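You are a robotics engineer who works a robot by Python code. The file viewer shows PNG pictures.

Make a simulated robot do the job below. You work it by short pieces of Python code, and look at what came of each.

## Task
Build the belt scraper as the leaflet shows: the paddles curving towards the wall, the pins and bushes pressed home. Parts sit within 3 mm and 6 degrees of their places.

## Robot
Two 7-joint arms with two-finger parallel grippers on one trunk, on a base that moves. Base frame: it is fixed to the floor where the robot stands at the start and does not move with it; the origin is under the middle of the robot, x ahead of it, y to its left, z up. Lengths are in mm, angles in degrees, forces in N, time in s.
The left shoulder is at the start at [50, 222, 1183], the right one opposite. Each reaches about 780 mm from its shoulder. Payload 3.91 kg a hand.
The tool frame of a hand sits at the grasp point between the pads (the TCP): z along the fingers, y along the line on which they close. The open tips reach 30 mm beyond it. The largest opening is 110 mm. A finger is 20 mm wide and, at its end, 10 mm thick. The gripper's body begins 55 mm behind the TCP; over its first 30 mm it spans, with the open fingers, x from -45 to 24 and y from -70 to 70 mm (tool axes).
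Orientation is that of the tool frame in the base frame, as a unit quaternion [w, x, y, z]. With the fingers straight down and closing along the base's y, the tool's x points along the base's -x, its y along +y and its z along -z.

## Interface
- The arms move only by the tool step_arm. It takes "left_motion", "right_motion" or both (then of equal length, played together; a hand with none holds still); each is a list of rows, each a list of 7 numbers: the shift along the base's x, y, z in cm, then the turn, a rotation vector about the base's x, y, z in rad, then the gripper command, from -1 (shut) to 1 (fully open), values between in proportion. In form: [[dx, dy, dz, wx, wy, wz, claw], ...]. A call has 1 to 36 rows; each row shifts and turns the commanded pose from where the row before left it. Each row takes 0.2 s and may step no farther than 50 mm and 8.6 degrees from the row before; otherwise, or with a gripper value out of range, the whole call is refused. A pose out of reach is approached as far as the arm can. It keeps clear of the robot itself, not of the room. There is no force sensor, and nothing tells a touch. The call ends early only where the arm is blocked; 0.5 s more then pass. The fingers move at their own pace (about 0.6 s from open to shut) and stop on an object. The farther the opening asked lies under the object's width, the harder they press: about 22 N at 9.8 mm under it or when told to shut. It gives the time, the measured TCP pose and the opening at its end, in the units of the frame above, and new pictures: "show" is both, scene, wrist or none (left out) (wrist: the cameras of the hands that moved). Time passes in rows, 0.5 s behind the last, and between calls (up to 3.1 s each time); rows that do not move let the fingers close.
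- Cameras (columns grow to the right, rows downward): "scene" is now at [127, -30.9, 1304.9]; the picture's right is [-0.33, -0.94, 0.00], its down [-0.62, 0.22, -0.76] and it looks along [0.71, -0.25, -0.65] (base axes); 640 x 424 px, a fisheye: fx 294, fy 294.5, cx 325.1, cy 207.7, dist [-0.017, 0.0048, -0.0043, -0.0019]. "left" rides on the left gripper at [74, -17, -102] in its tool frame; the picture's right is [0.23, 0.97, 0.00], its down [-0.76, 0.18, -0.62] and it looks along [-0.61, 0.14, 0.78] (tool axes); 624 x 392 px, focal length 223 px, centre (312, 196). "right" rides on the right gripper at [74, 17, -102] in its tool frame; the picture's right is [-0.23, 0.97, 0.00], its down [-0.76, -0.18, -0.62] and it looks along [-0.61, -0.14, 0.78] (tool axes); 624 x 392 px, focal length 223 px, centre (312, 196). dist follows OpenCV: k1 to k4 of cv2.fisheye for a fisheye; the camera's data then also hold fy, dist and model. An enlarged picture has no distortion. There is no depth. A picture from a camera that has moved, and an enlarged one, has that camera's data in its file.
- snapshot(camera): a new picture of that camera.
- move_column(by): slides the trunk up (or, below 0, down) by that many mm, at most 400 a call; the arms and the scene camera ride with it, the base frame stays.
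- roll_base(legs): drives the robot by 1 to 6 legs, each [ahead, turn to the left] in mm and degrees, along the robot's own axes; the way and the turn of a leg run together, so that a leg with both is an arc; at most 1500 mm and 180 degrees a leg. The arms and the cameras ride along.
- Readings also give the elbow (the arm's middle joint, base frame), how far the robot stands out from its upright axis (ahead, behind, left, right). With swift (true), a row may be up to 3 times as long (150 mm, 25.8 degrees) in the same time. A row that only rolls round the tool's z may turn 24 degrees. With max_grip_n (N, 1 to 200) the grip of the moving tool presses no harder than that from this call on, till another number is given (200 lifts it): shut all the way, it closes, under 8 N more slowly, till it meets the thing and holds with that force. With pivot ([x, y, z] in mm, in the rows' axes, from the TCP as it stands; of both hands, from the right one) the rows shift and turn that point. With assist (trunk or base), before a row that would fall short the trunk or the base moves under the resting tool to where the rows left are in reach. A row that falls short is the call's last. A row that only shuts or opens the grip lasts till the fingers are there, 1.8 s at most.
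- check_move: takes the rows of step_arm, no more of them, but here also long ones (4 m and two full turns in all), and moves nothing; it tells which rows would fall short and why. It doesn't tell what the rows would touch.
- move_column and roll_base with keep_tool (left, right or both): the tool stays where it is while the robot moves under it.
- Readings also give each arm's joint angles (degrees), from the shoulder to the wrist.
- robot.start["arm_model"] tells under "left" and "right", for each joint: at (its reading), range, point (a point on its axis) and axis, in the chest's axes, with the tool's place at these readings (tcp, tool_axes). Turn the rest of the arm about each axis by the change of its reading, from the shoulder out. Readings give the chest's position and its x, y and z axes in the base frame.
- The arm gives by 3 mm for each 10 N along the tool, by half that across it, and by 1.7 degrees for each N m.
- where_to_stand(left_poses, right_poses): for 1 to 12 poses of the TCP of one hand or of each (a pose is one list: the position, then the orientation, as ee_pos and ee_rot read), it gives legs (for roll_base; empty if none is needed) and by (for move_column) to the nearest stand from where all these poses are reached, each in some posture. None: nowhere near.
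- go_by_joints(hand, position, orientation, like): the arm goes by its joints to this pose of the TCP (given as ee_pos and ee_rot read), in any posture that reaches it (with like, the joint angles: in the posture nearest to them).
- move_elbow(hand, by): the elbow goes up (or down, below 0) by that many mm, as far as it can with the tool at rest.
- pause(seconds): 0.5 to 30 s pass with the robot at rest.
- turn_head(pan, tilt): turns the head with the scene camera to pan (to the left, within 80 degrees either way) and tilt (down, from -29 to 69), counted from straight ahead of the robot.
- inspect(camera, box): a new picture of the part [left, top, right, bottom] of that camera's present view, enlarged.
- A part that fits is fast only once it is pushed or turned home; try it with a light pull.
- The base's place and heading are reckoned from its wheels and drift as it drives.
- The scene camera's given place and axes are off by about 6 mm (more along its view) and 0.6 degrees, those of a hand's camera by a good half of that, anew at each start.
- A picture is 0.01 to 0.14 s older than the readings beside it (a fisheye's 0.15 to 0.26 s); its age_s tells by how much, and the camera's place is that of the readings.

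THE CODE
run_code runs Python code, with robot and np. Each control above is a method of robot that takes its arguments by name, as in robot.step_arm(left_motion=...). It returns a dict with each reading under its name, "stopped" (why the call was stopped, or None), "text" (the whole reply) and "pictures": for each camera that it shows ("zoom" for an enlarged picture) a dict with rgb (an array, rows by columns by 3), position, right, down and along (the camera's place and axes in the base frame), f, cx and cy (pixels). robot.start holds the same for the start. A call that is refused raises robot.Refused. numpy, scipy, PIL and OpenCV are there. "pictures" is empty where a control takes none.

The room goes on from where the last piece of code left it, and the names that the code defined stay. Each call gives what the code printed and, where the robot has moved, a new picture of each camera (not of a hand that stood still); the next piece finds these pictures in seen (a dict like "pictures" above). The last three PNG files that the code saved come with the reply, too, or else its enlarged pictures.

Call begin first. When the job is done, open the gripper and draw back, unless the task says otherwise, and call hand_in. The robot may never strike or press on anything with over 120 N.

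Request:
begin()

```text
The code runs in /workdir/runs/start0.
t: 0.0
left_ee_pos: [402.2, 49.4, 1239.9]
left_ee_rot: [0.0, -0.001, 1.0, -0.001]
left_grip_width: 109.7
left_joint angles: [136.2, 17.7, -105.6, 83.8, -46.9, 95.6, -117.8]
left_elbow: [256.2, 295.8, 1387.1]
right_ee_pos: [274.5, -294.7, 1238.5]
right_ee_rot: [0.001, -0.001, 1.0, 0.001]
right_grip_width: 110.2
right_joint angles: [6.8, 125.5, 28.0, 116.8, -41.9, 99.9, -141.7]
right_elbow: [47.3, -462.5, 1364.7]
trunk travel left (down, up): [-425.0, 57.0]
robot x, y, heading: [-1.2, -2.3, -0.4]
stands out: [447.0, 293.0, 362.0, 534.0]
chest position: [1.0, 0.2, 1182.4]
chest axes: [[1.0, 0.0, 0.0], [0.0, 1.0, 0.0], [0.0, 0.0, 1.0]]
head pan, tilt: [-19.6, 40.8]
at 0 s; pictures: scene, right, left
```

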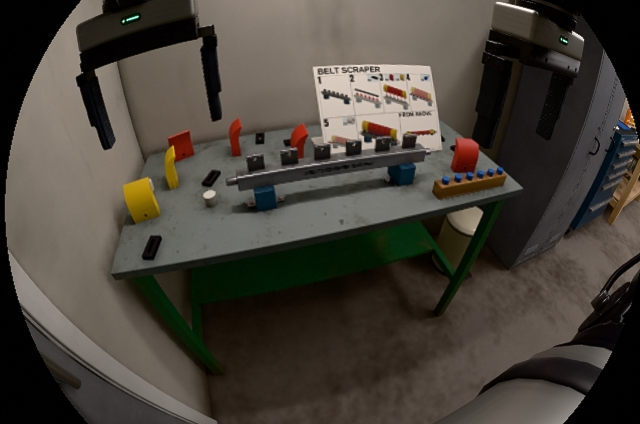

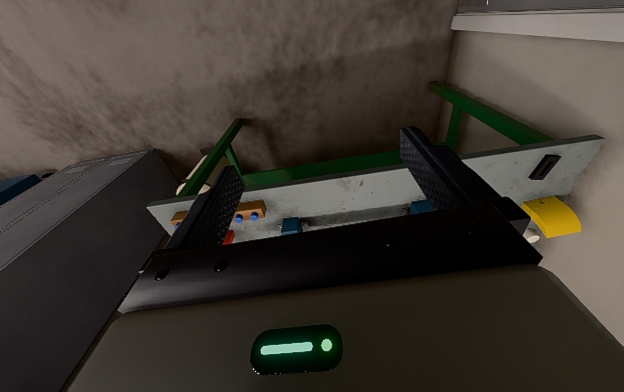

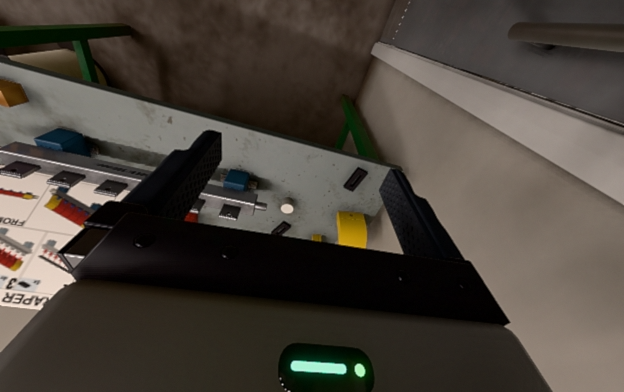

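```python
r=robot.inspect(camera="scene", box=[305,55,455,160])
print(r['text'])
print({k:v for k,v in r['pictures']['zoom'].items() if k!='rgb'}, r['pictures']['zoom']['rgb'].shape)
r=robot.inspect(camera="scene", box=[110,100,320,280])
r=robot.inspect(camera="scene", box=[320,100,530,240])
print(robot.start.keys()); print(robot.start['arm_model'])
```

```text
3.58 times; it has an f, cx and cy of its own
{'position': array([ 127. ,  -30.9, 1304.9]), 'right': array([-0.3348, -0.9423,  0.    ]), 'down': array([-0.6154,  0.2187, -0.7572]), 'along': array([ 0.7136, -0.2535, -0.6531]), 'f': 1053.6, 'cx': 79.8, 'cy': 734.3, 'age_s': 0.228} (640, 640, 3)
dict_keys(['stopped', 'text', 't', 'left_ee_pos', 'left_ee_rot', 'left_grip_width', 'left_joint angles', 'left_elbow', 'right_ee_pos', 'right_ee_rot', 'right_grip_width', 'right_joint angles', 'right_elbow', 'trunk travel left (down, up)', 'robot x, y, heading', 'stands out', 'chest position', 'chest axes', 'head pan, tilt', 'pictures', 'arm_model'])
{'left': {'at': [136.21, 17.75, -105.62, 83.84, -46.87, 95.59, -117.84], 'range': [[-66.0, 170.0], [-23.0, 147.0], [-147.0, 147.0], [2.0, 144.0], [-164.0, 164.0], [-115.0, 115.0], [-172.0, 172.0]], 'point': [[50.0, 157.8, 0.0], [50.0, 222.2, 0.0], [108.8, 249.5, 61.4], [254.1, 294.6, 205.1], [309.3, 221.6, 227.9], [400.6, 49.4, 247.3], [400.6, 49.4, 192.3]], 'axis': [[0.0, -1.0, 0.0], [-0.7219, 0.0, 0.692], [-0.6591, -0.3048, -0.6875], [0.6384, 0.2565, -0.7257], [-0.466, 0.8792, -0.0991], [0.8836, 0.4683, 0.0007], [-0.0014, 0.0012, 1.0]], 'slides': [False, False, False, False, False, False, False], 'tcp': [400.8, 49.2, 57.3], 'tool_axes': [[-1.0, -0.0015, -0.0014], [-0.0015, 1.0, -0.0012], [0.0014, -0.0012, -1.0]]}, 'right': {'at': [6.77, 125.5, 28.0, 116.83, -41.86, 99.85, -141.74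], 'range': [[-66.0, 170.0], [-23.0, 147.0], [-147.0, 147.0], [2.0, 144.0], [-164.0, 164.0], [-115.0, 115.0], [-172.0, 172.0]], 'point': [[50.0, -157.8, 0.0], [50.0, -222.2, 0.0], [43.9, -294.9, 51.5], [46.3, -459.1, 181.3], [123.8, -414.9, 211.7], [275.2, -295.2, 245.3], [275.2, -295.2, 190.3]], 'axis': [[0.0, -1.0, 0.0], [-0.993, 0.0, -0.1178], [-0.0684, -0.8141, 0.5766], [-0.551, 0.5127, 0.6585], [0.7731, 0.6108, 0.1713], [-0.6201, 0.7845, 0.0013], [-0.0007, 0.0012, -1.0]], 'slides': [False, False, False, False, False, False, False], 'tcp': [275.1, -295.0, 55.3], 'tool_axes': [[-1.0, -0.0011, 0.0007], [-0.0011, 1.0, 0.0012], [-0.0007, 0.0012, -1.0]]}}
at 0 s; pictures: 002_zoom.png, 003_zoom.png, 004_zoom.png
```

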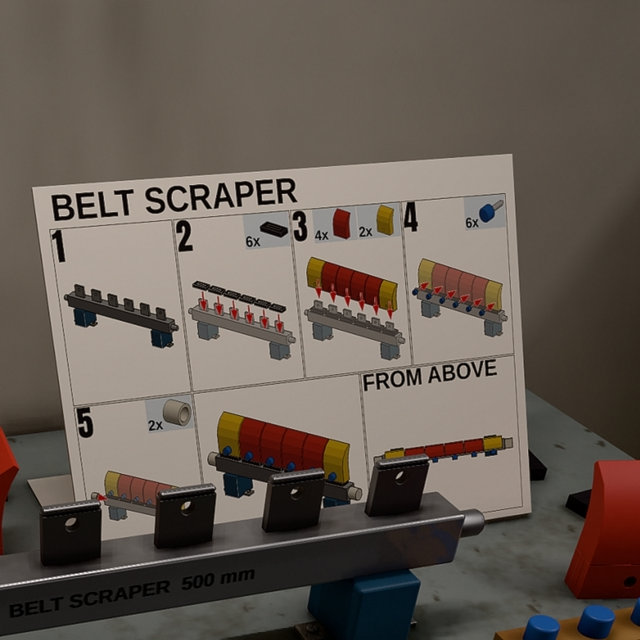

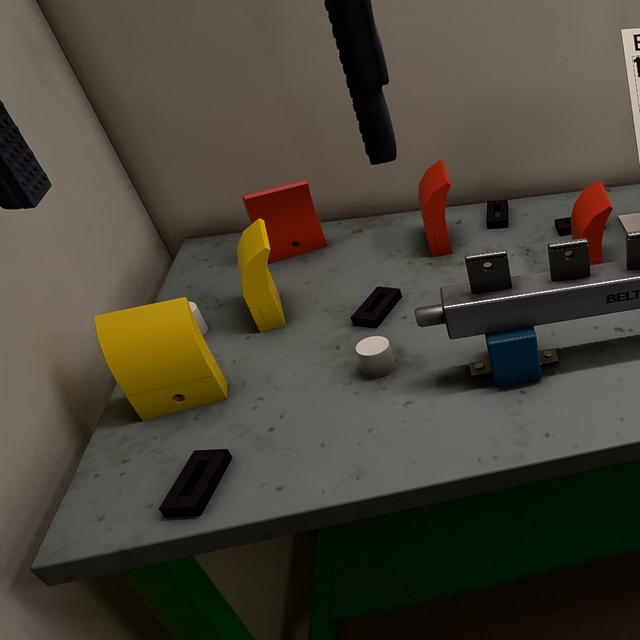

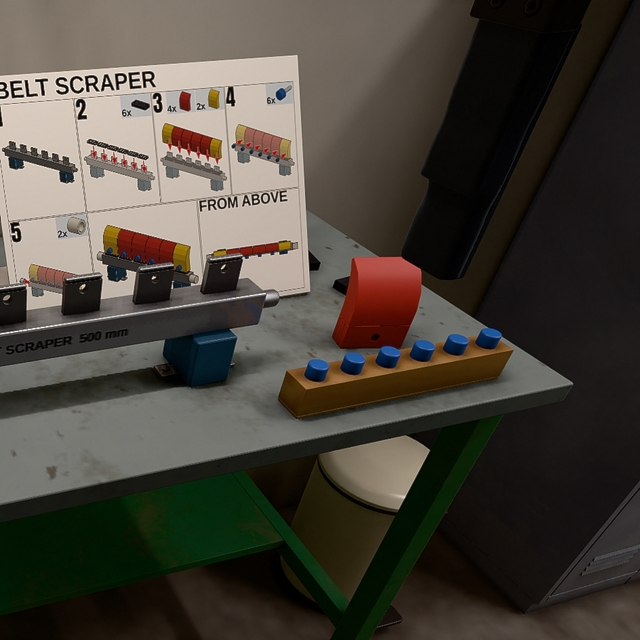

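```python
r=robot.inspect(camera="scene", box=[345,68,395,118])
r=robot.inspect(camera="scene", box=[390,68,440,118])
r=robot.inspect(camera="scene", box=[320,100,400,160])
```

```text
at 0 s; pictures: 005_zoom.png, 006_zoom.png, 007_zoom.png
```

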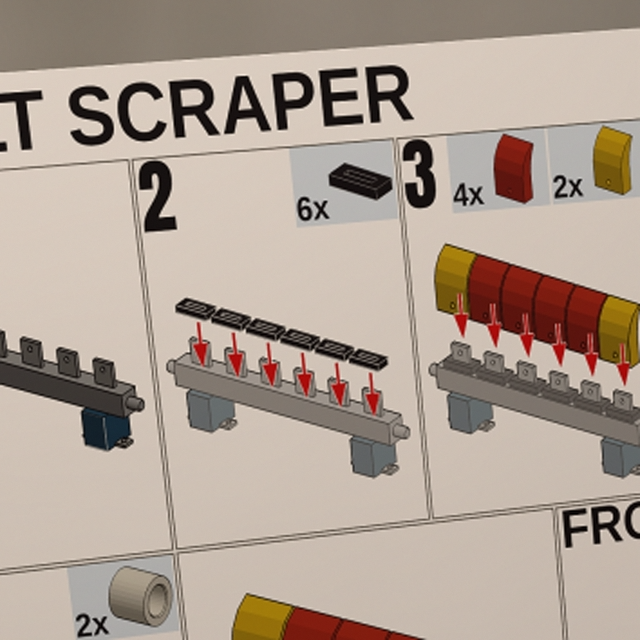

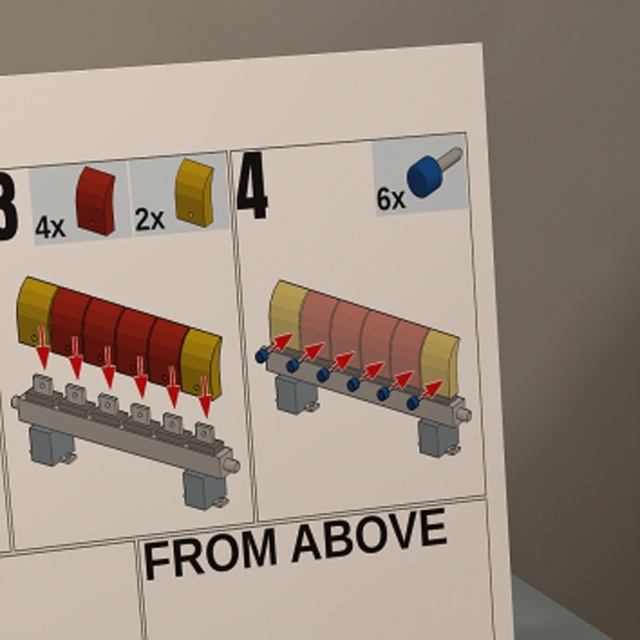

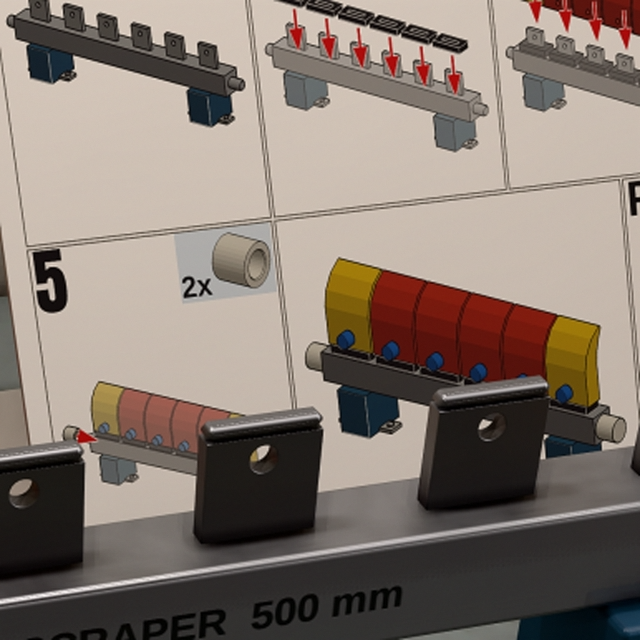

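```python
import cv2, json, pickle, time
from PIL import Image, ImageDraw
from scipy.spatial.transform import Rotation as Rot
np.set_printoptions(precision=2, suppress=True, linewidth=160)
def ray(p,u,v):
    fy=p.get('fy',p['f'])
    x=(u-p['cx'])/p['f']; y=(v-p['cy'])/fy
    if p.get('dist') is not None:
        k=p['dist']; td=np.hypot(x,y); t=td
        for _ in range(20):
            t=td/(1+k[0]*t**2+k[1]*t**4+k[2]*t**6+k[3]*t**8)
        s=np.sin(t)/max(td,1e-9)
        d=np.array([x*s,y*s,np.cos(t)])
    else: d=np.array([x,y,1.])
    w=d[0]*np.array(p['right'])+d[1]*np.array(p['down'])+d[2]*np.array(p['along'])
    return np.array(p['position'],float), w/np.linalg.norm(w)
def proj(p,X):
    X=np.atleast_2d(X)-np.array(p['position'])
    x=X@np.array(p['right']);y=X@np.array(p['down']);z=X@np.array(p['along'])
    fy=p.get('fy',p['f'])
    if p.get('dist') is not None:
        k=p['dist']; r=np.hypot(x,y); t=np.arctan2(r,z); td=t*(1+k[0]*t**2+k[1]*t**4+k[2]*t**6+k[3]*t**8)
        return np.stack([p['cx']+p['f']*td*x/r,p['cy']+fy*td*y/r],1)
    return np.stack([p['cx']+p['f']*x/z,p['cy']+fy*y/z],1)
def onz(p,u,v,z):
    o,d=ray(p,u,v); return o+d*(z-o[2])/d[2]
def tri(*obs):
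    A=np.zeros((3,3));b=np.zeros(3);rs=[]
    for p,u,v in obs:
        o,d=ray(p,u,v);M=np.eye(3)-np.outer(d,d);A+=M;b+=M@o;rs.append((o,M))
    X=np.linalg.solve(A,b)
    return X,np.array([np.linalg.norm(M@(X-o)) for o,M in rs])
P0=robot.start['pictures']
print({k:v for k,v in P0['scene'].items() if k!='rgb'})
S,L,R=P0['scene'],P0['left'],P0['right']
print('bush',tri((S,209,194),(L,287,208)))
print('pad',tri((S,152,246),(L,355,178),(R,544,166)))
print('corner',tri((S,112,273),(L,401,171),(R,603,139)))
print('cornerR',tri((S,523,189),(R,147,207)))
```

```text
{'position': array([ 127. ,  -30.9, 1304.9]), 'right': array([-0.33, -0.94,  0.  ]), 'down': array([-0.62,  0.22, -0.76]), 'along': array([ 0.71, -0.25, -0.65]), 'f': 294.0, 'cx': 325.1, 'cy': 207.7, 'fy': 294.5, 'dist': array([-0.02,  0.  , -0.  , -0.  ]), 'model': 'fisheye', 'age_s': 0.228}
bush (array([752.43,  59.99, 869.62]), array([1.04, 1.04]))
pad (array([607.26, 208.49, 870.8 ]), array([2.77, 3.78, 4.28]))
corner (array([565.56, 319.21, 860.22]), array([3.47, 4.76, 4.44]))
cornerR (array([ 536.6 , -890.35,  808.34]), array([0.68, 0.68]))
at 0 s; pictures: none, as the robot has not moved
```

```python
def save(p,name,scale=1):
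    im=Image.fromarray(p['rgb'] if isinstance(p,dict) else p)
    if scale!=1: im=im.resize((int(im.width*scale),int(im.height*scale)),Image.BICUBIC)
    im.save(name)
r=robot.turn_head(pan=50,tilt=35); save(r['pictures']['scene'],'a.png'); SA=r['pictures']['scene']
r=robot.turn_head(pan=-65,tilt=40); save(r['pictures']['scene'],'b.png'); SB=r['pictures']['scene']
r=robot.turn_head(pan=-15,tilt=35); SC=r['pictures']['scene']
print(r['text'])
for n,(u,v) in dict(FL=(112,273),FR=(523,189),BL=(148,155),BR=(441,120),padA=(152,248),padB=(211,179),padC=(259,139),padD=(288,143),bush=(210,203),Y1=(146,219),Y2=(173,188),R1=(182,159),R2=(236,156),R4=(464,170),holder0=(438,197),holder1=(504,185),foot0=(265,210),foot1=(403,185)).items():
    print(n,onz(S,u,v,850))
```

```text
t: 5.7
left_ee_pos: [402.2, 49.4, 1239.9]
left_ee_rot: [0.0, -0.001, 1.0, -0.001]
left_grip_width: 109.7
left_joint angles: [136.2, 17.7, -105.6, 83.8, -46.9, 95.6, -117.8]
left_elbow: [256.2, 295.8, 1387.1]
right_ee_pos: [274.5, -294.7, 1238.5]
right_ee_rot: [0.001, -0.001, 1.0, 0.001]
right_grip_width: 110.2
right_joint angles: [6.8, 125.5, 28.0, 116.8, -41.9, 99.9, -141.7]
right_elbow: [47.3, -462.5, 1364.7]
trunk travel left (down, up): [-425.0, 57.0]
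robot x, y, heading: [-1.2, -2.3, -0.4]
stands out: [447.0, 293.0, 362.0, 534.0]
chest position: [1.0, 0.2, 1182.4]
chest axes: [[1.0, 0.0, 0.0], [0.0, 1.0, 0.0], [0.0, 0.0, 1.0]]
head pan, tilt: [-15.1, 35.1]
FL [572.63 322.85 850.  ]
FR [ 501.54 -818.19  850.  ]
BL [1116.78  302.46  850.  ]
BR [ 989.23 -850.5   850.  ]
padA [623.83 216.33 850.  ]
padB [850.99  57.41 850.  ]
padC [1038.26 -114.65  850.  ]
padD [ 970.24 -201.4   850.  ]
bush [739.81  63.53 850.  ]
Y1 [737.74 246.81 850.  ]
Y2 [851.69 175.06 850.  ]
R1 [1015.79  157.3   850.  ]
R2 [952.12 -26.58 850.  ]
R4 [ 648.14 -671.83  850.  ]
holder0 [ 565.45 -500.24  850.  ]
holder1 [ 540.9  -758.25  850.  ]
foot0 [664.09 -69.73 850.  ]
foot1 [ 641.77 -435.37  850.  ]
at 6 s; pictures: scene, a.png, b.png
```

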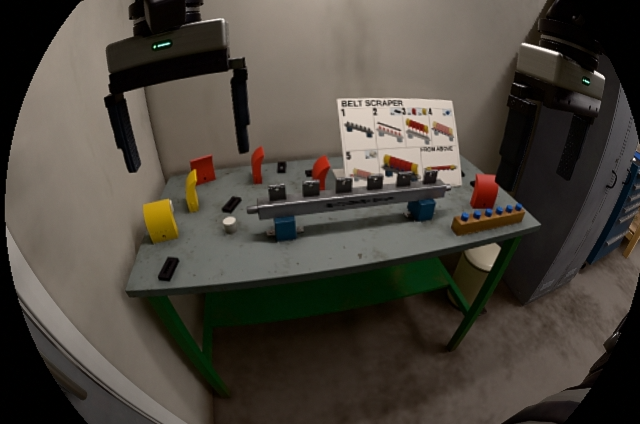

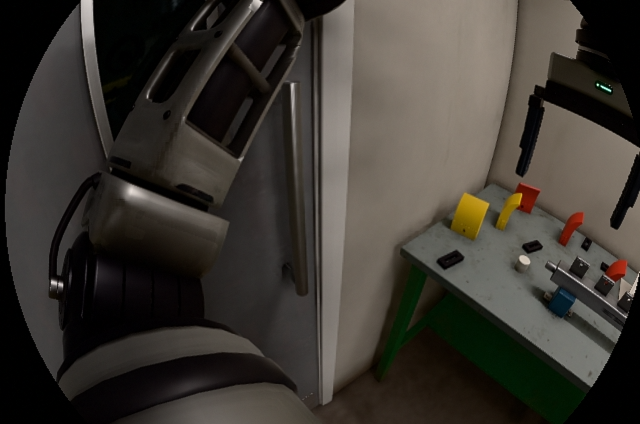

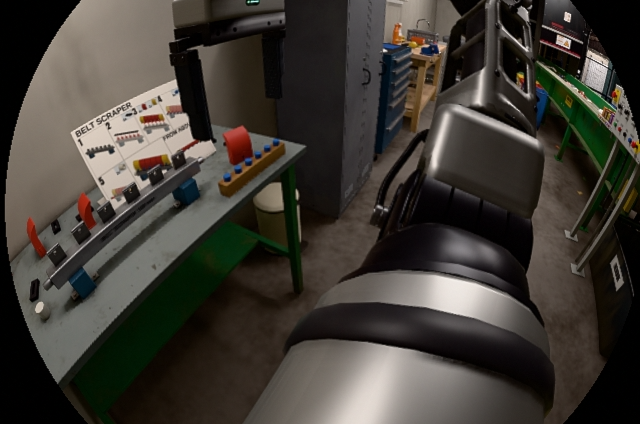

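```python
for n,(p,u,v) in dict(wall1=(SA,335,398),wall2=(SA,372,372),legFL=(SA,381,380),legFLc=(SC,227,395),legFR=(SB,299,292),legFRc=(SC,452,350),lockerFL=(SB,337,218),lockerFR=(SB,372,180),lockerBL=(SB,300,210),lk=(SC,520,304),bench=(SB,577,275),bench2=(SB,600,330)).items():
    print(n,onz(p,u,v,0))
r=robot.inspect(camera="scene", box=[135,135,255,255])
r=robot.inspect(camera="scene", box=[235,130,355,250])
r=robot.inspect(camera="scene", box=[420,140,540,260])
```

```text
wall1 [405.5  366.38   0.  ]
wall2 [621.09 351.33   0.  ]
legFL [621.02 291.77   0.  ]
legFLc [633.69 299.82   0.  ]
legFR [ 571.08 -809.87    0.  ]
legFRc [ 564.52 -807.47    0.  ]
lockerFL [  622.62 -1431.61     0.  ]
lockerFR [  547.91 -1958.89     0.  ]
lockerBL [  884.97 -1399.08     0.  ]
lk [  635.64 -1401.94     0.  ]
bench [-1187.75 -1579.95     0.  ]
bench2 [-1353.59 -1141.67     0.  ]
at 6 s; pictures: 012_zoom.png, 013_zoom.png, 014_zoom.png
```

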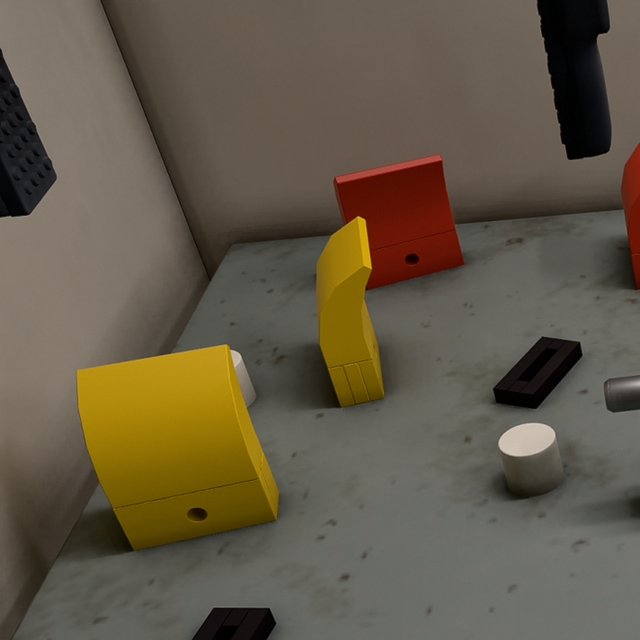

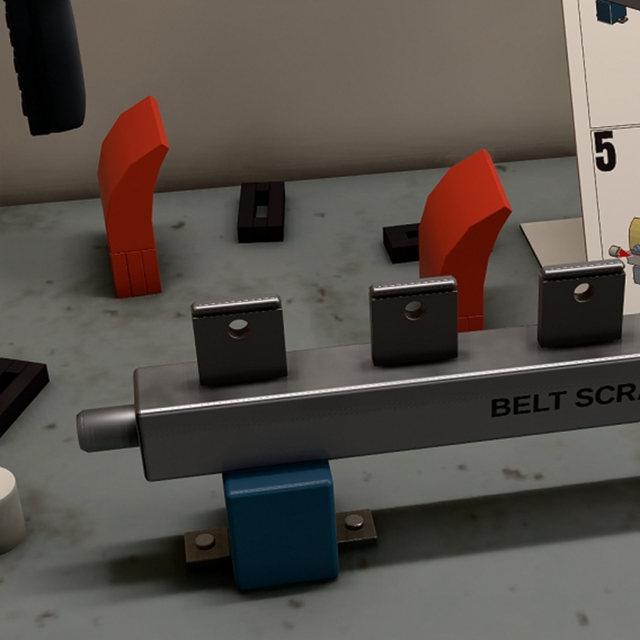

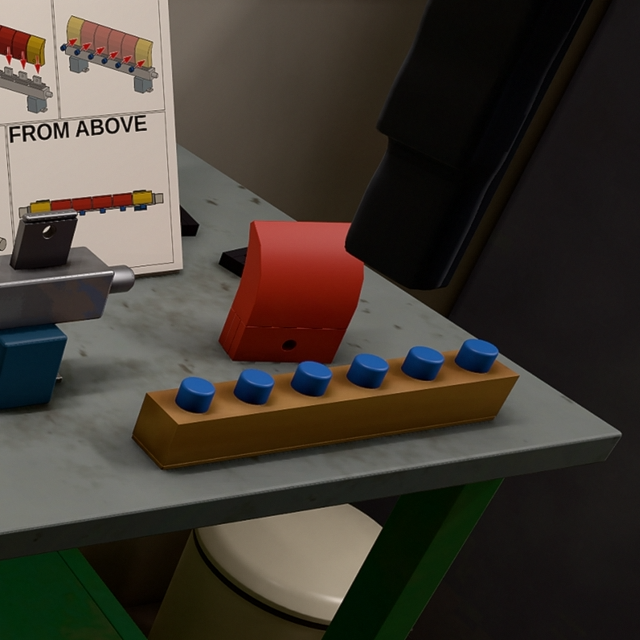

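```python
r=robot.turn_head(pan=0,tilt=69); save(r['pictures']['scene'],'a.png',1.5); SD=r['pictures']['scene']
r=robot.turn_head(pan=75,tilt=69); save(r['pictures']['scene'],'b.png',1.5); SE=r['pictures']['scene']
r=robot.turn_head(pan=80,tilt=10); SF=r['pictures']['scene']
print(r['text'])
```

```text
t: 10.7
left_ee_pos: [402.2, 49.4, 1239.9]
left_ee_rot: [0.0, -0.001, 1.0, -0.001]
left_grip_width: 109.7
left_joint angles: [136.2, 17.7, -105.6, 83.8, -46.9, 95.6, -117.8]
left_elbow: [256.2, 295.8, 1387.1]
right_ee_pos: [274.5, -294.7, 1238.5]
right_ee_rot: [0.001, -0.001, 1.0, 0.001]
right_grip_width: 110.2
right_joint angles: [6.8, 125.5, 28.0, 116.8, -41.9, 99.9, -141.7]
right_elbow: [47.3, -462.5, 1364.7]
trunk travel left (down, up): [-425.0, 57.0]
robot x, y, heading: [-1.2, -2.3, -0.4]
stands out: [447.0, 293.0, 362.0, 534.0]
chest position: [1.0, 0.2, 1182.4]
chest axes: [[1.0, 0.0, 0.0], [0.0, 1.0, 0.0], [0.0, 0.0, 1.0]]
head pan, tilt: [80.0, 10.1]
at 11 s; pictures: scene, a.png, b.png
```

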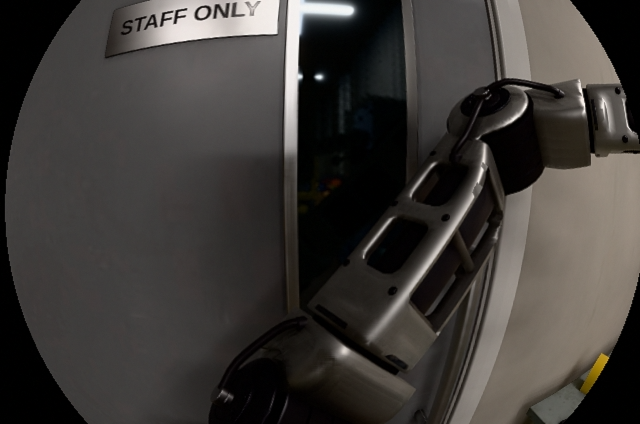

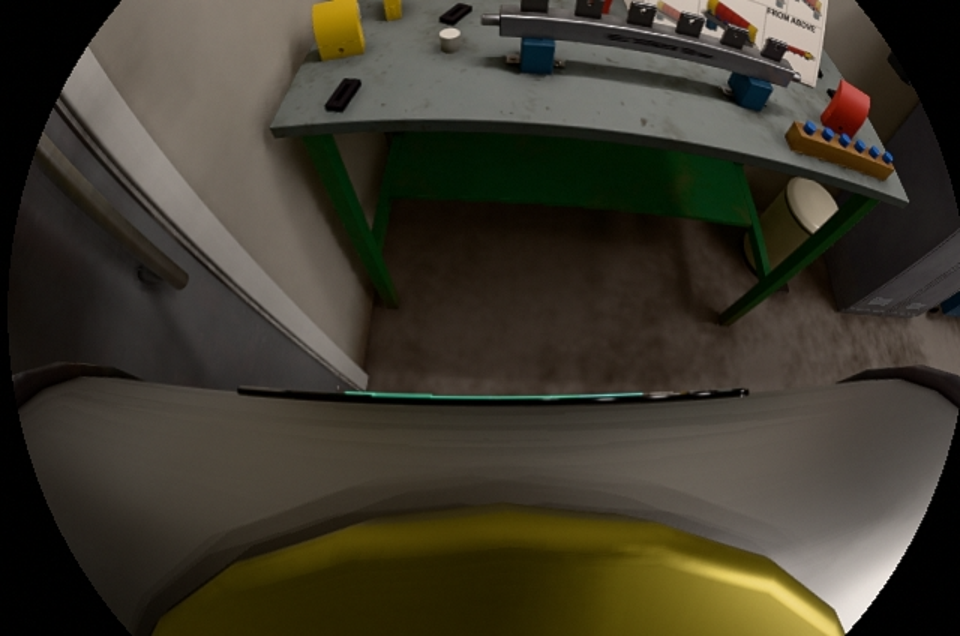

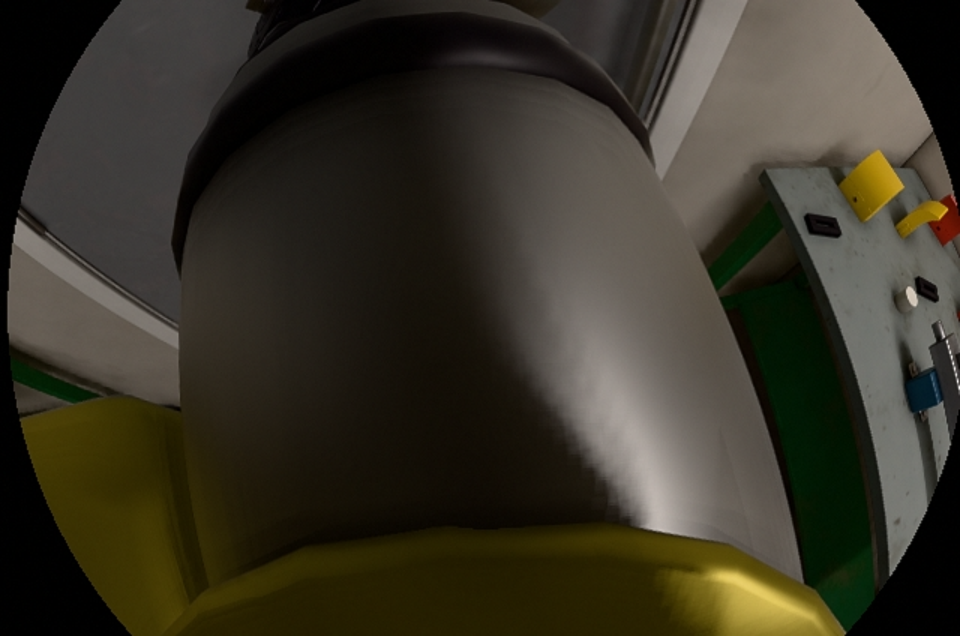

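```python
ST={k:v for k,v in r.items() if k not in('pictures','text')}
CMD={}; GR={'left':1.0,'right':1.0}
def upd(r):
    for k,v in r.items():
        if k not in('pictures','text'): ST[k]=v
    return r
def q2R(q): return Rot.from_quat([q[1],q[2],q[3],q[0]]).as_matrix()
def R2q(R):
    q=Rot.from_matrix(R).as_quat(); return [float(q[3]),float(q[0]),float(q[1]),float(q[2])]
def pose(h): return np.array(ST[h+'_ee_pos'],float), q2R(ST[h+'_ee_rot'])
def Rx(a): return Rot.from_euler('x',a,degrees=True).as_matrix()
def Ry(a): return Rot.from_euler('y',a,degrees=True).as_matrix()
def Rz(a): return Rot.from_euler('z',a,degrees=True).as_matrix()
RD=np.diag([-1.,1,-1])
def g(w): return float(np.clip(w/55.-1,-1,1))
def mkrows(p0,R0,p1,R1,gr,step=40,astep=7,nmin=1):
    dp=np.array(p1,float)-p0; w=Rot.from_matrix(R1@R0.T).as_rotvec()
    n=int(max(nmin,np.ceil(np.linalg.norm(dp)/step-1e-9),np.ceil(np.degrees(np.linalg.norm(w))/astep-1e-9)))
    return [[float(x) for x in list(dp/10/n)+list(w/n)+[gr]] for _ in range(n)]
def status(h):
    p,R=pose(h)
    print(h,'pos',p,'z',R[:,2],'y',R[:,1],'w',ST[h+'_grip_width'],'elb',ST[h+'_elbow'],'J',ST[h+'_joint angles'],'t',ST['t'])
p,Rr=pose('right')
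rows=mkrows(p,Rr,[330,-330,1150],Ry(35)@RD,1.0)
print(robot.check_move(right_motion=rows)['text'])
r=upd(robot.step_arm(right_motion=rows)); print(r['text'])
```

```text
every row is in reach
t: 12.3
left_ee_pos: [402.2, 49.4, 1239.9]
left_ee_rot: [0.0, -0.001, 1.0, -0.001]
left_grip_width: 109.7
left_joint angles: [136.2, 17.7, -105.6, 83.9, -46.9, 95.6, -117.8]
left_elbow: [256.2, 295.8, 1387.1]
right_ee_pos: [331.0, -331.5, 1150.7]
right_ee_rot: [-0.302, 0.0, 0.953, -0.002]
right_grip_width: 110.2
right_joint angles: [-29.3, 136.0, 24.8, 95.5, -38.2, 108.3, -157.2]
right_elbow: [174.1, -423.9, 1367.5]
right joints allow a turn about the tool's z of: [340.0, -20.0]
trunk travel left (down, up): [-425.0, 57.0]
robot x, y, heading: [-1.2, -2.3, -0.4]
stands out: [496.0, 293.0, 362.0, 495.0]
chest position: [0.9, 0.2, 1182.4]
chest axes: [[1.0, 0.0, 0.0001], [0.0, 1.0, 0.0], [-0.0001, 0.0, 1.0]]
head pan, tilt: [80.0, 10.0]
at 12 s; pictures: scene, right
```

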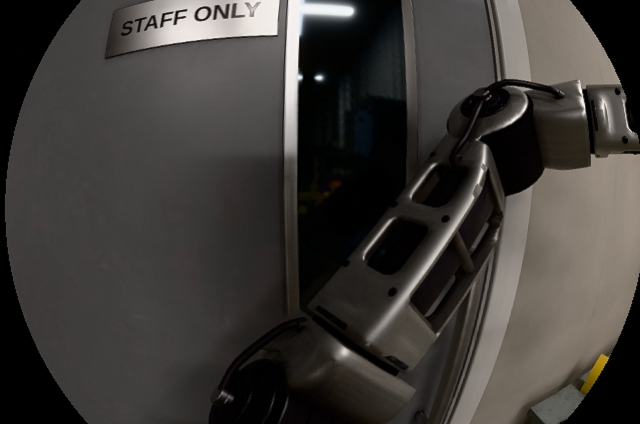

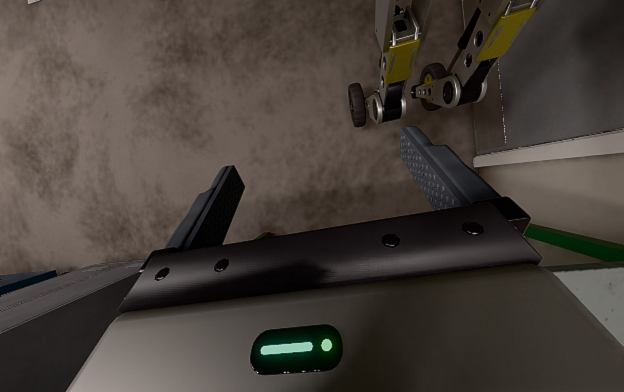

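```python
RA=seen['right']
p,Rr=pose('right')
rows=mkrows(p,Rr,[330,-380,1020],Rx(25)@Ry(45)@RD,1.0)
c=robot.check_move(right_motion=rows); print(c['text'])
print(c.keys())
```

```text
right hand would fall short: row 4 (row 4: joint 1, 6, 7 at its end (1 is at the shoulder); short by 10.0 mm and 2.0 degrees; another posture of the arm reaches the last pose; with assist the robot looks for a place from which the rows are in reach)
dict_keys(['stopped', 'text', 'right hand would fall short', 'pictures'])
at 12 s; pictures: scene
```

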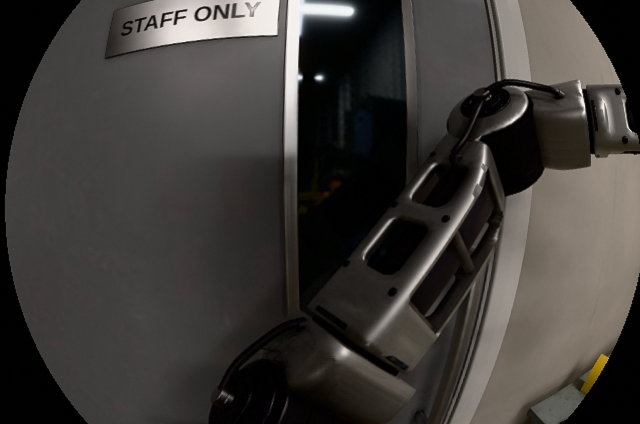

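```python
AM=robot.start['arm_model']
def fk_chest(h,q,full=False):
    m=AM[h]; T=np.eye(4); pts=[]; axs=[]
    for i in range(7):
        a=np.array(m['axis'][i]);a=a/np.linalg.norm(a); pt=np.array(m['point'][i])
        pts.append(T[:3,:3]@pt+T[:3,3]); axs.append(T[:3,:3]@a)
        th=np.radians(q[i]-m['at'][i]); K=np.array([[0,-a[2],a[1]],[a[2],0,-a[0]],[-a[1],a[0],0]])
        Rm=np.eye(3)+np.sin(th)*K+(1-np.cos(th))*K@K
        Ti=np.eye(4);Ti[:3,:3]=Rm;Ti[:3,3]=pt-Rm@pt
        T=T@Ti
    p=T[:3,:3]@np.array(m['tcp'])+T[:3,3]; R=T[:3,:3]@np.array(m['tool_axes']).T
    if full: return p,R,np.array(pts),np.array(axs)
    return p,R
def chest(): return np.array(ST['chest position']), np.array(ST['chest axes']).T
def fk(h,q,ch=None):
    c,C=ch or chest(); p,R,pts,axs=fk_chest(h,q,True)
    return c+C@p, C@R, c+pts@C.T
for h in('left','right'):
    p,R,pts=fk(h,ST[h+'_joint angles']); print(p,pose(h)[0],Rot.from_matrix(R@pose(h)[1].T).as_rotvec(degrees=True),pts[3])
p,Rr=pose('right')
rows=mkrows(p,Rr,[300,-330,960],Ry(35)@RD,1.0)
print(robot.check_move(right_motion=rows)['text'])
rows=mkrows(p,Rr,[200,-450,1020],Ry(35)@RD,1.0)
print(robot.check_move(right_motion=rows)['text'])
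```

```text
[ 401.4    49.14 1239.44] [ 402.2   49.4 1239.9] [ 0.13 -0.09 -0.08] [ 255.05  294.55 1387.54]
[ 331.85 -331.1  1150.33] [ 331.  -331.5 1150.7] [-0.07  0.01 -0.05] [ 174.38 -422.76 1365.3 ]
every row is in reach
every row is in reach
at 12 s; pictures: scene
```

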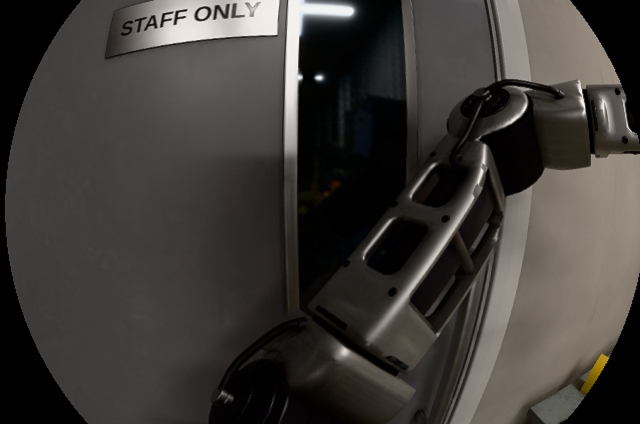

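```python
r=upd(robot.step_arm(right_motion=rows,show='wrist')); status('right'); RB=r['pictures']['right']
save(RA,'a.png',1.5); save(RB,'b.png',1.5)
r=upd(robot.turn_head(pan=-15,tilt=40))
```

```text
right pos [ 198.3 -449.4 1017.3] z [-0.57  0.   -0.82] y [0. 1. 0.] w 110.2 elb [47.7, -496.2, 1295.4] J [8.4, 114.4, -28.1, 116.0, -65.9, 97.5, -167.0] t 14.0
at 16 s; pictures: scene, right, a.png, b.png
```

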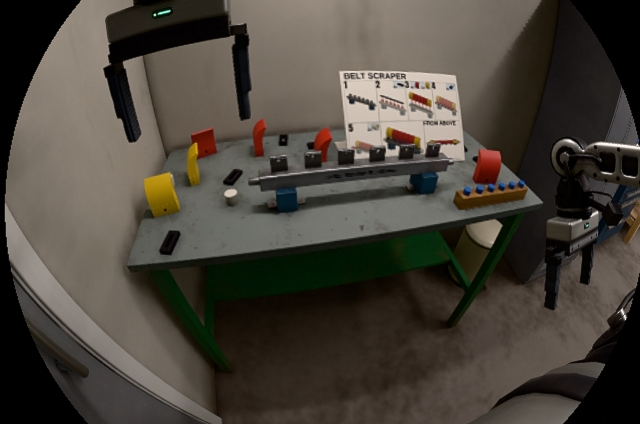

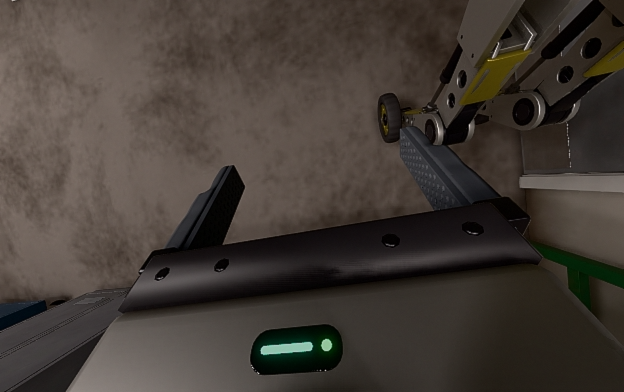

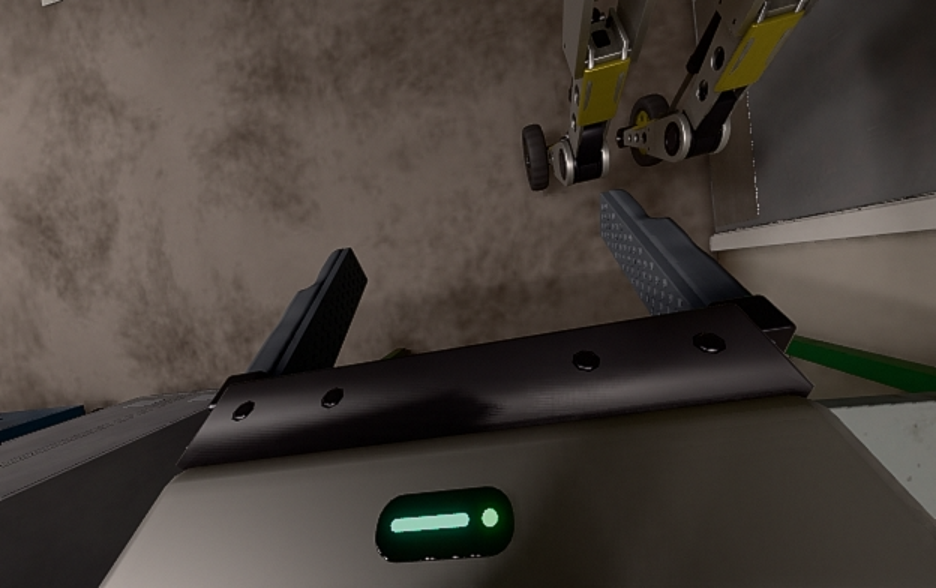

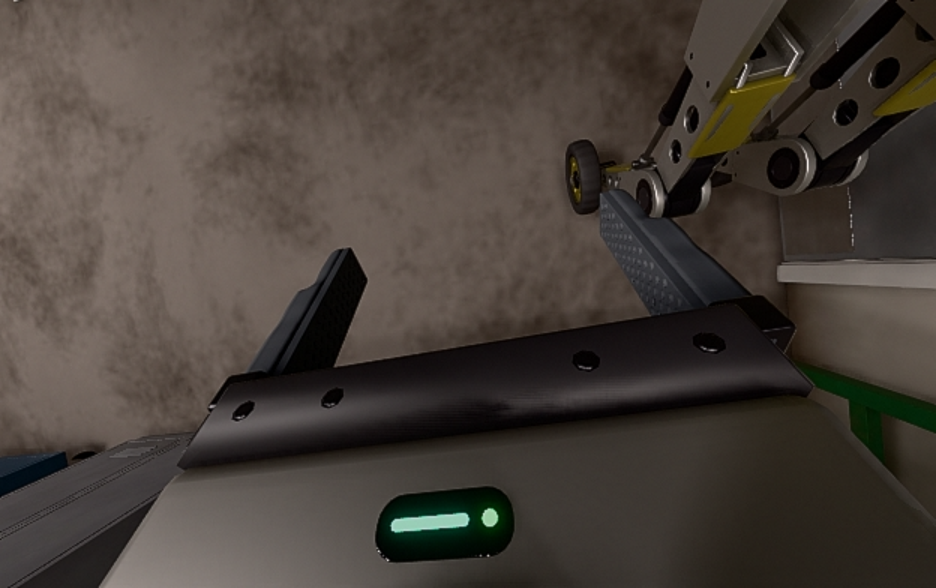

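```python
print('kneeL',tri((RA,673/1.5,138/1.5),(RB,785/1.5,167/1.5)))
print('kneeR',tri((RA,563/1.5,164/1.5),(RB,645/1.5,195/1.5)))
print('wheelR',tri((RA,528/1.5,157/1.5),(RB,575/1.5,178/1.5)))
print('yellowtopR',tri((RA,585/1.5,68/1.5),(RB,731/1.5,91/1.5)))
print('doorframe',tri((RA,711/1.5,249/1.5),(RB,778/1.5,281/1.5)))
for z in (150,200,250,300): print(z,onz(SD,393/1.5,196/1.5,z),onz(SD,745/1.5,218/1.5,z))
```

```text
kneeL (array([113.79,  72.15, 476.41]), array([1.16, 1.16]))
kneeR (array([ 110.71, -159.8 ,  465.42]), array([0.65, 0.65]))
wheelR (array([ -21.92, -204.34,  141.98]), array([1.92, 1.92]))
yellowtopR (array([  48.15, -153.49,  720.17]), array([2.22, 2.22]))
doorframe (array([385.87, 353.3 ,  23.13]), array([3.5, 3.5]))
150 [926.76 300.53 150.  ] [ 884.94 -898.4   150.  ]
200 [889.75 287.08 200.  ] [ 849.8  -858.21  200.  ]
250 [852.74 273.64 250.  ] [ 814.66 -818.02  250.  ]
300 [815.73 260.19 300.  ] [ 779.52 -777.82  300.  ]
at 16 s; pictures: none, as the robot has not moved
```

```python
def ony(p,u,v,y):
    o,d=ray(p,u,v); return o+d*(y-o[1])/d[1]
for y in (290,310,330): print(ony(SA,291,83,y),ony(SA,302,292,y))
p,Rr=pose('right')
rows=mkrows(p,Rr,[330,-260,1200],RD,1.0)
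print(robot.check_move(right_motion=rows)['text'])
r=upd(robot.step_arm(right_motion=rows)); status('right'); print(ST['stands out'])
```

```text
[ 245.3   290.   1266.58] [242.39 290.   993.09]
[ 258.54  310.   1262.13] [255.37 310.   963.38]
[ 271.79  330.   1257.69] [268.35 330.   933.66]
every row is in reach
right pos [ 331.4 -258.5 1200.9] z [ 0.   -0.01 -1.  ] y [-0.01  1.   -0.01] w 110.2 elb [98.9, -428.5, 1394.0] J [-8.3, 134.2, 31.6, 114.2, -43.2, 86.9, -141.4] t 18.2
[447.0, 293.0, 361.0, 503.0]
at 18 s; pictures: scene, right
```

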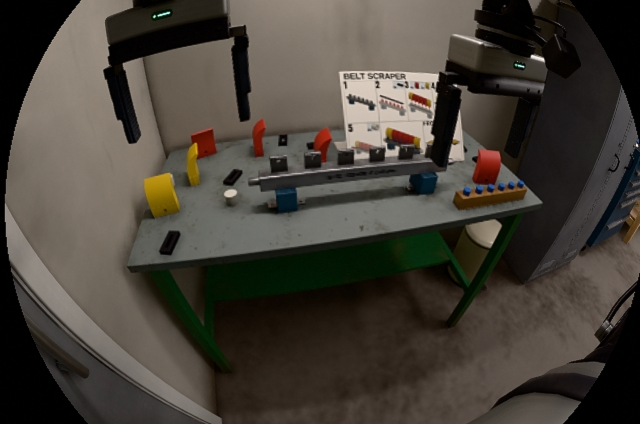

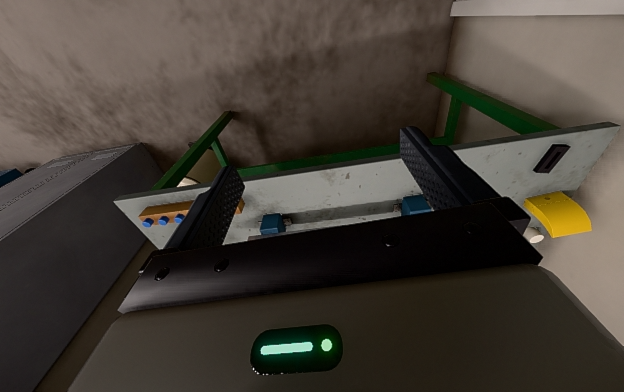

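```python
r=upd(robot.roll_base(legs=[[0,-48]])); print(r['stopped'],ST['robot x, y, heading'])
if not r['stopped']:
    r=upd(robot.roll_base(legs=[[310,0],[0,45]])); print(r['text'])
```

```text
None [-4.0, 1.7, -51.0]
t: 25.4
left_ee_pos: [595.3, -216.0, 1239.8]
left_ee_rot: [0.0, 0.037, 0.999, -0.001]
left_grip_width: 109.7
left_joint angles: [136.2, 17.8, -105.5, 83.8, -46.9, 95.7, -117.8]
left_elbow: [466.6, 38.4, 1388.1]
right_ee_pos: [502.6, -518.7, 1200.5]
right_ee_rot: [0.001, 0.035, 0.999, -0.001]
right_grip_width: 110.2
right_joint angles: [-8.2, 133.9, 31.5, 114.3, -43.3, 86.9, -141.4]
right_elbow: [255.2, -668.6, 1391.4]
trunk travel left (down, up): [-425.0, 58.0]
robot x, y, heading: [196.4, -237.2, -4.5]
stands out: [447.0, 293.0, 362.0, 504.0]
chest position: [191.9, -235.7, 1182.7]
chest axes: [[0.9972, -0.0743, -0.0001], [0.0743, 0.9972, -0.0002], [0.0001, 0.0001, 1.0]]
head pan, tilt: [-15.0, 40.0]
at 25 s; pictures: scene, right, left
```

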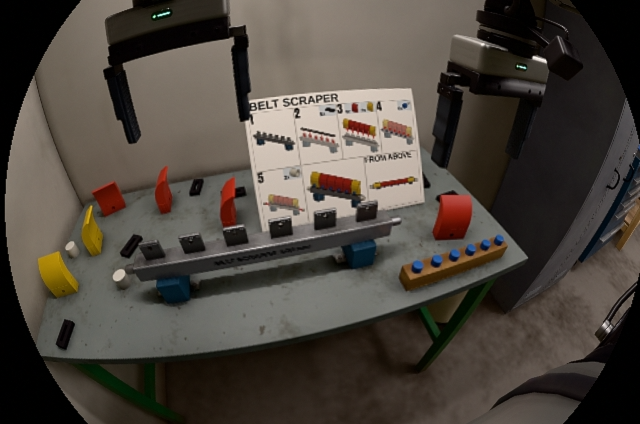

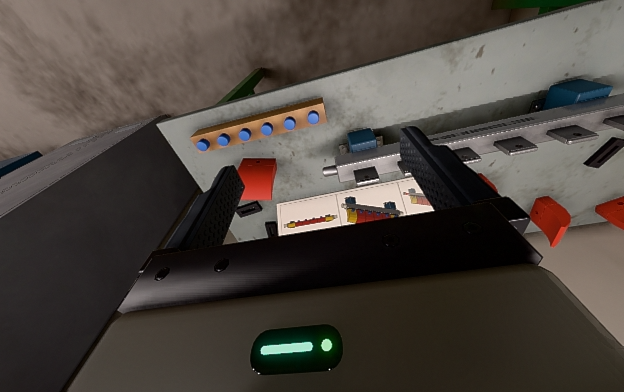

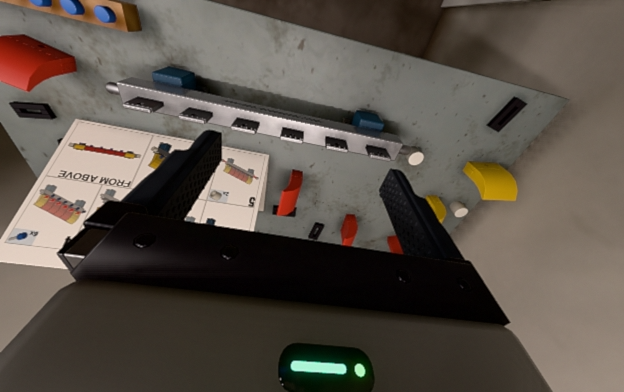

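```python
S1,L1,R1=seen['scene'],seen['left'],seen['right']
r=robot.inspect(camera="scene", box=[295,150,425,230])
r=robot.inspect(camera="scene", box=[250,160,320,230])
r=robot.inspect(camera="right", box=[185,90,345,250])
```

```text
at 25 s; pictures: 036_zoom.png, 037_zoom.png, 038_zoom.png
```

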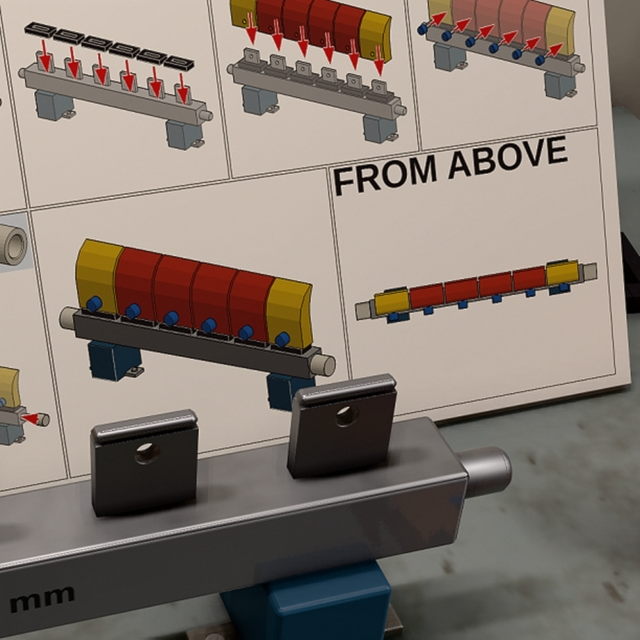

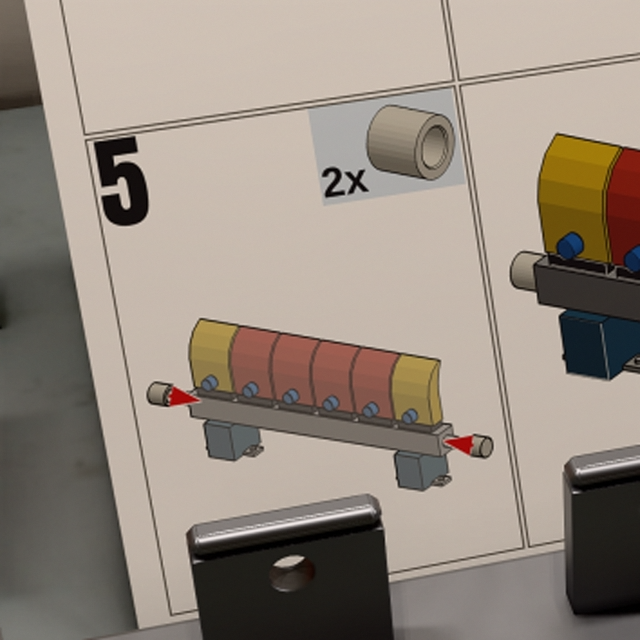

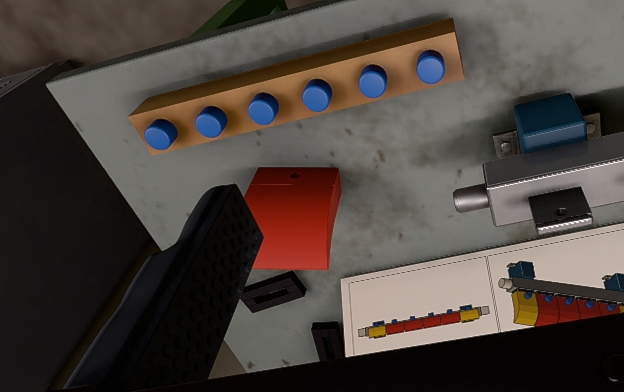

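```python
print('leaf TL',tri((S,313,66),(S1,245,90)))
print('leaf TR',tri((S,431,65),(S1,412,88)))
print('leaf BR',tri((S1,424,203),(L1,76,120),(R1,277,204)))
print('FR',tri((S1,527,257),(R1,156,122)))
print('pin1',tri((S1,417,265),(R1,313,117)))
print('pin6',tri((S1,499,239),(R1,202,145)))
print('bush1',tri((S1,119,275),(L1,416,159)))
print('bush2',tri((S1,70,246),(L1,460,212)))
print('padA',tri((S1,66,333),(L1,507,114)))
print('padC',tri((S1,197,186),(L1,316,231)))
print('padE',tri((S1,447,194),(L1,30,110),(R1,248,208)))
t0=time.time(); r=robot.inspect(camera="left", box=[100,50,412,246]); print(time.time()-t0, r['text'], {k:v for k,v in r['pictures']['zoom'].items() if k!='rgb'})
import os; print(os.cpu_count(), cv2.__version__)
```

```text
leaf TL (array([1041.84, -312.36, 1091.39]), array([8.86, 8.86]))
leaf TR (array([ 987.26, -754.64, 1084.4 ]), array([5.63, 5.63]))
leaf BR (array([ 770.02, -699.79,  856.01]), array([9.39, 9.12, 1.32]))
FR (array([ 503.03, -858.52,  839.11]), array([6.64, 6.64]))
pin1 (array([ 569.06, -535.96,  895.11]), array([2.81, 2.81]))
pin6 (array([ 562.34, -772.24,  880.24]), array([3.55, 3.55]))
bush1 (array([741.98,  54.17, 872.16]), array([2.78, 2.78]))
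bush2 (array([884.87, 256.43, 869.99]), array([2.04, 2.04]))
padA (array([614.4 , 196.31, 865.89]), array([5.05, 5.05]))
padC (array([1063.26, -129.35,  838.08]), array([0.03, 0.03]))
padE (array([ 754.36, -766.95,  873.5 ]), array([9.55, 7.5 , 5.32]))
0.8417947292327881 2.00 times; it has an f, cx and cy of its own {'position': array([ 520.7, -226.7, 1341.5]), 'right': array([-0.15,  0.99, -0.  ]), 'down': array([0.77, 0.12, 0.62]), 'along': array([ 0.62,  0.1 , -0.78]), 'f': 445.9, 'cx': 424.0, 'cy': 292.0, 'age_s': 0.067}
2 4.12.0
at 25 s; pictures: 039_zoom.png
```

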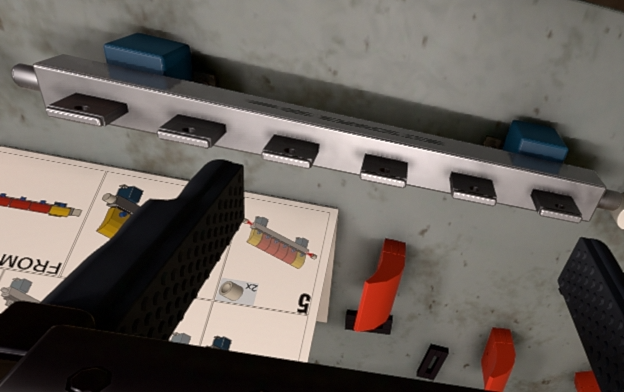

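```python
r=upd(robot.roll_base(legs=[[130,1]])); print(r['text'])
r=upd(robot.turn_head(pan=0,tilt=50))
```

```text
t: 26.9
left_ee_pos: [721.1, -219.9, 1238.0]
left_ee_rot: [0.001, 0.03, 1.0, 0.0]
left_grip_width: 109.7
left_joint angles: [136.2, 17.8, -105.5, 83.8, -46.9, 95.7, -117.8]
left_elbow: [589.6, 31.8, 1386.1]
right_ee_pos: [633.9, -522.7, 1200.9]
right_ee_rot: [0.001, 0.028, 1.0, -0.001]
right_grip_width: 110.2
right_joint angles: [-8.2, 133.9, 31.5, 114.3, -43.3, 86.9, -141.4]
right_elbow: [391.1, -677.0, 1388.8]
trunk travel left (down, up): [-424.0, 58.0]
robot x, y, heading: [320.3, -242.2, -3.3]
stands out: [447.0, 293.0, 362.0, 504.0]
chest position: [318.8, -244.5, 1181.8]
chest axes: [[0.9982, -0.06, -0.0006], [0.06, 0.9982, 0.0], [0.0006, 0.0, 1.0]]
head pan, tilt: [-15.0, 40.0]
at 28 s; pictures: scene, right, left
```

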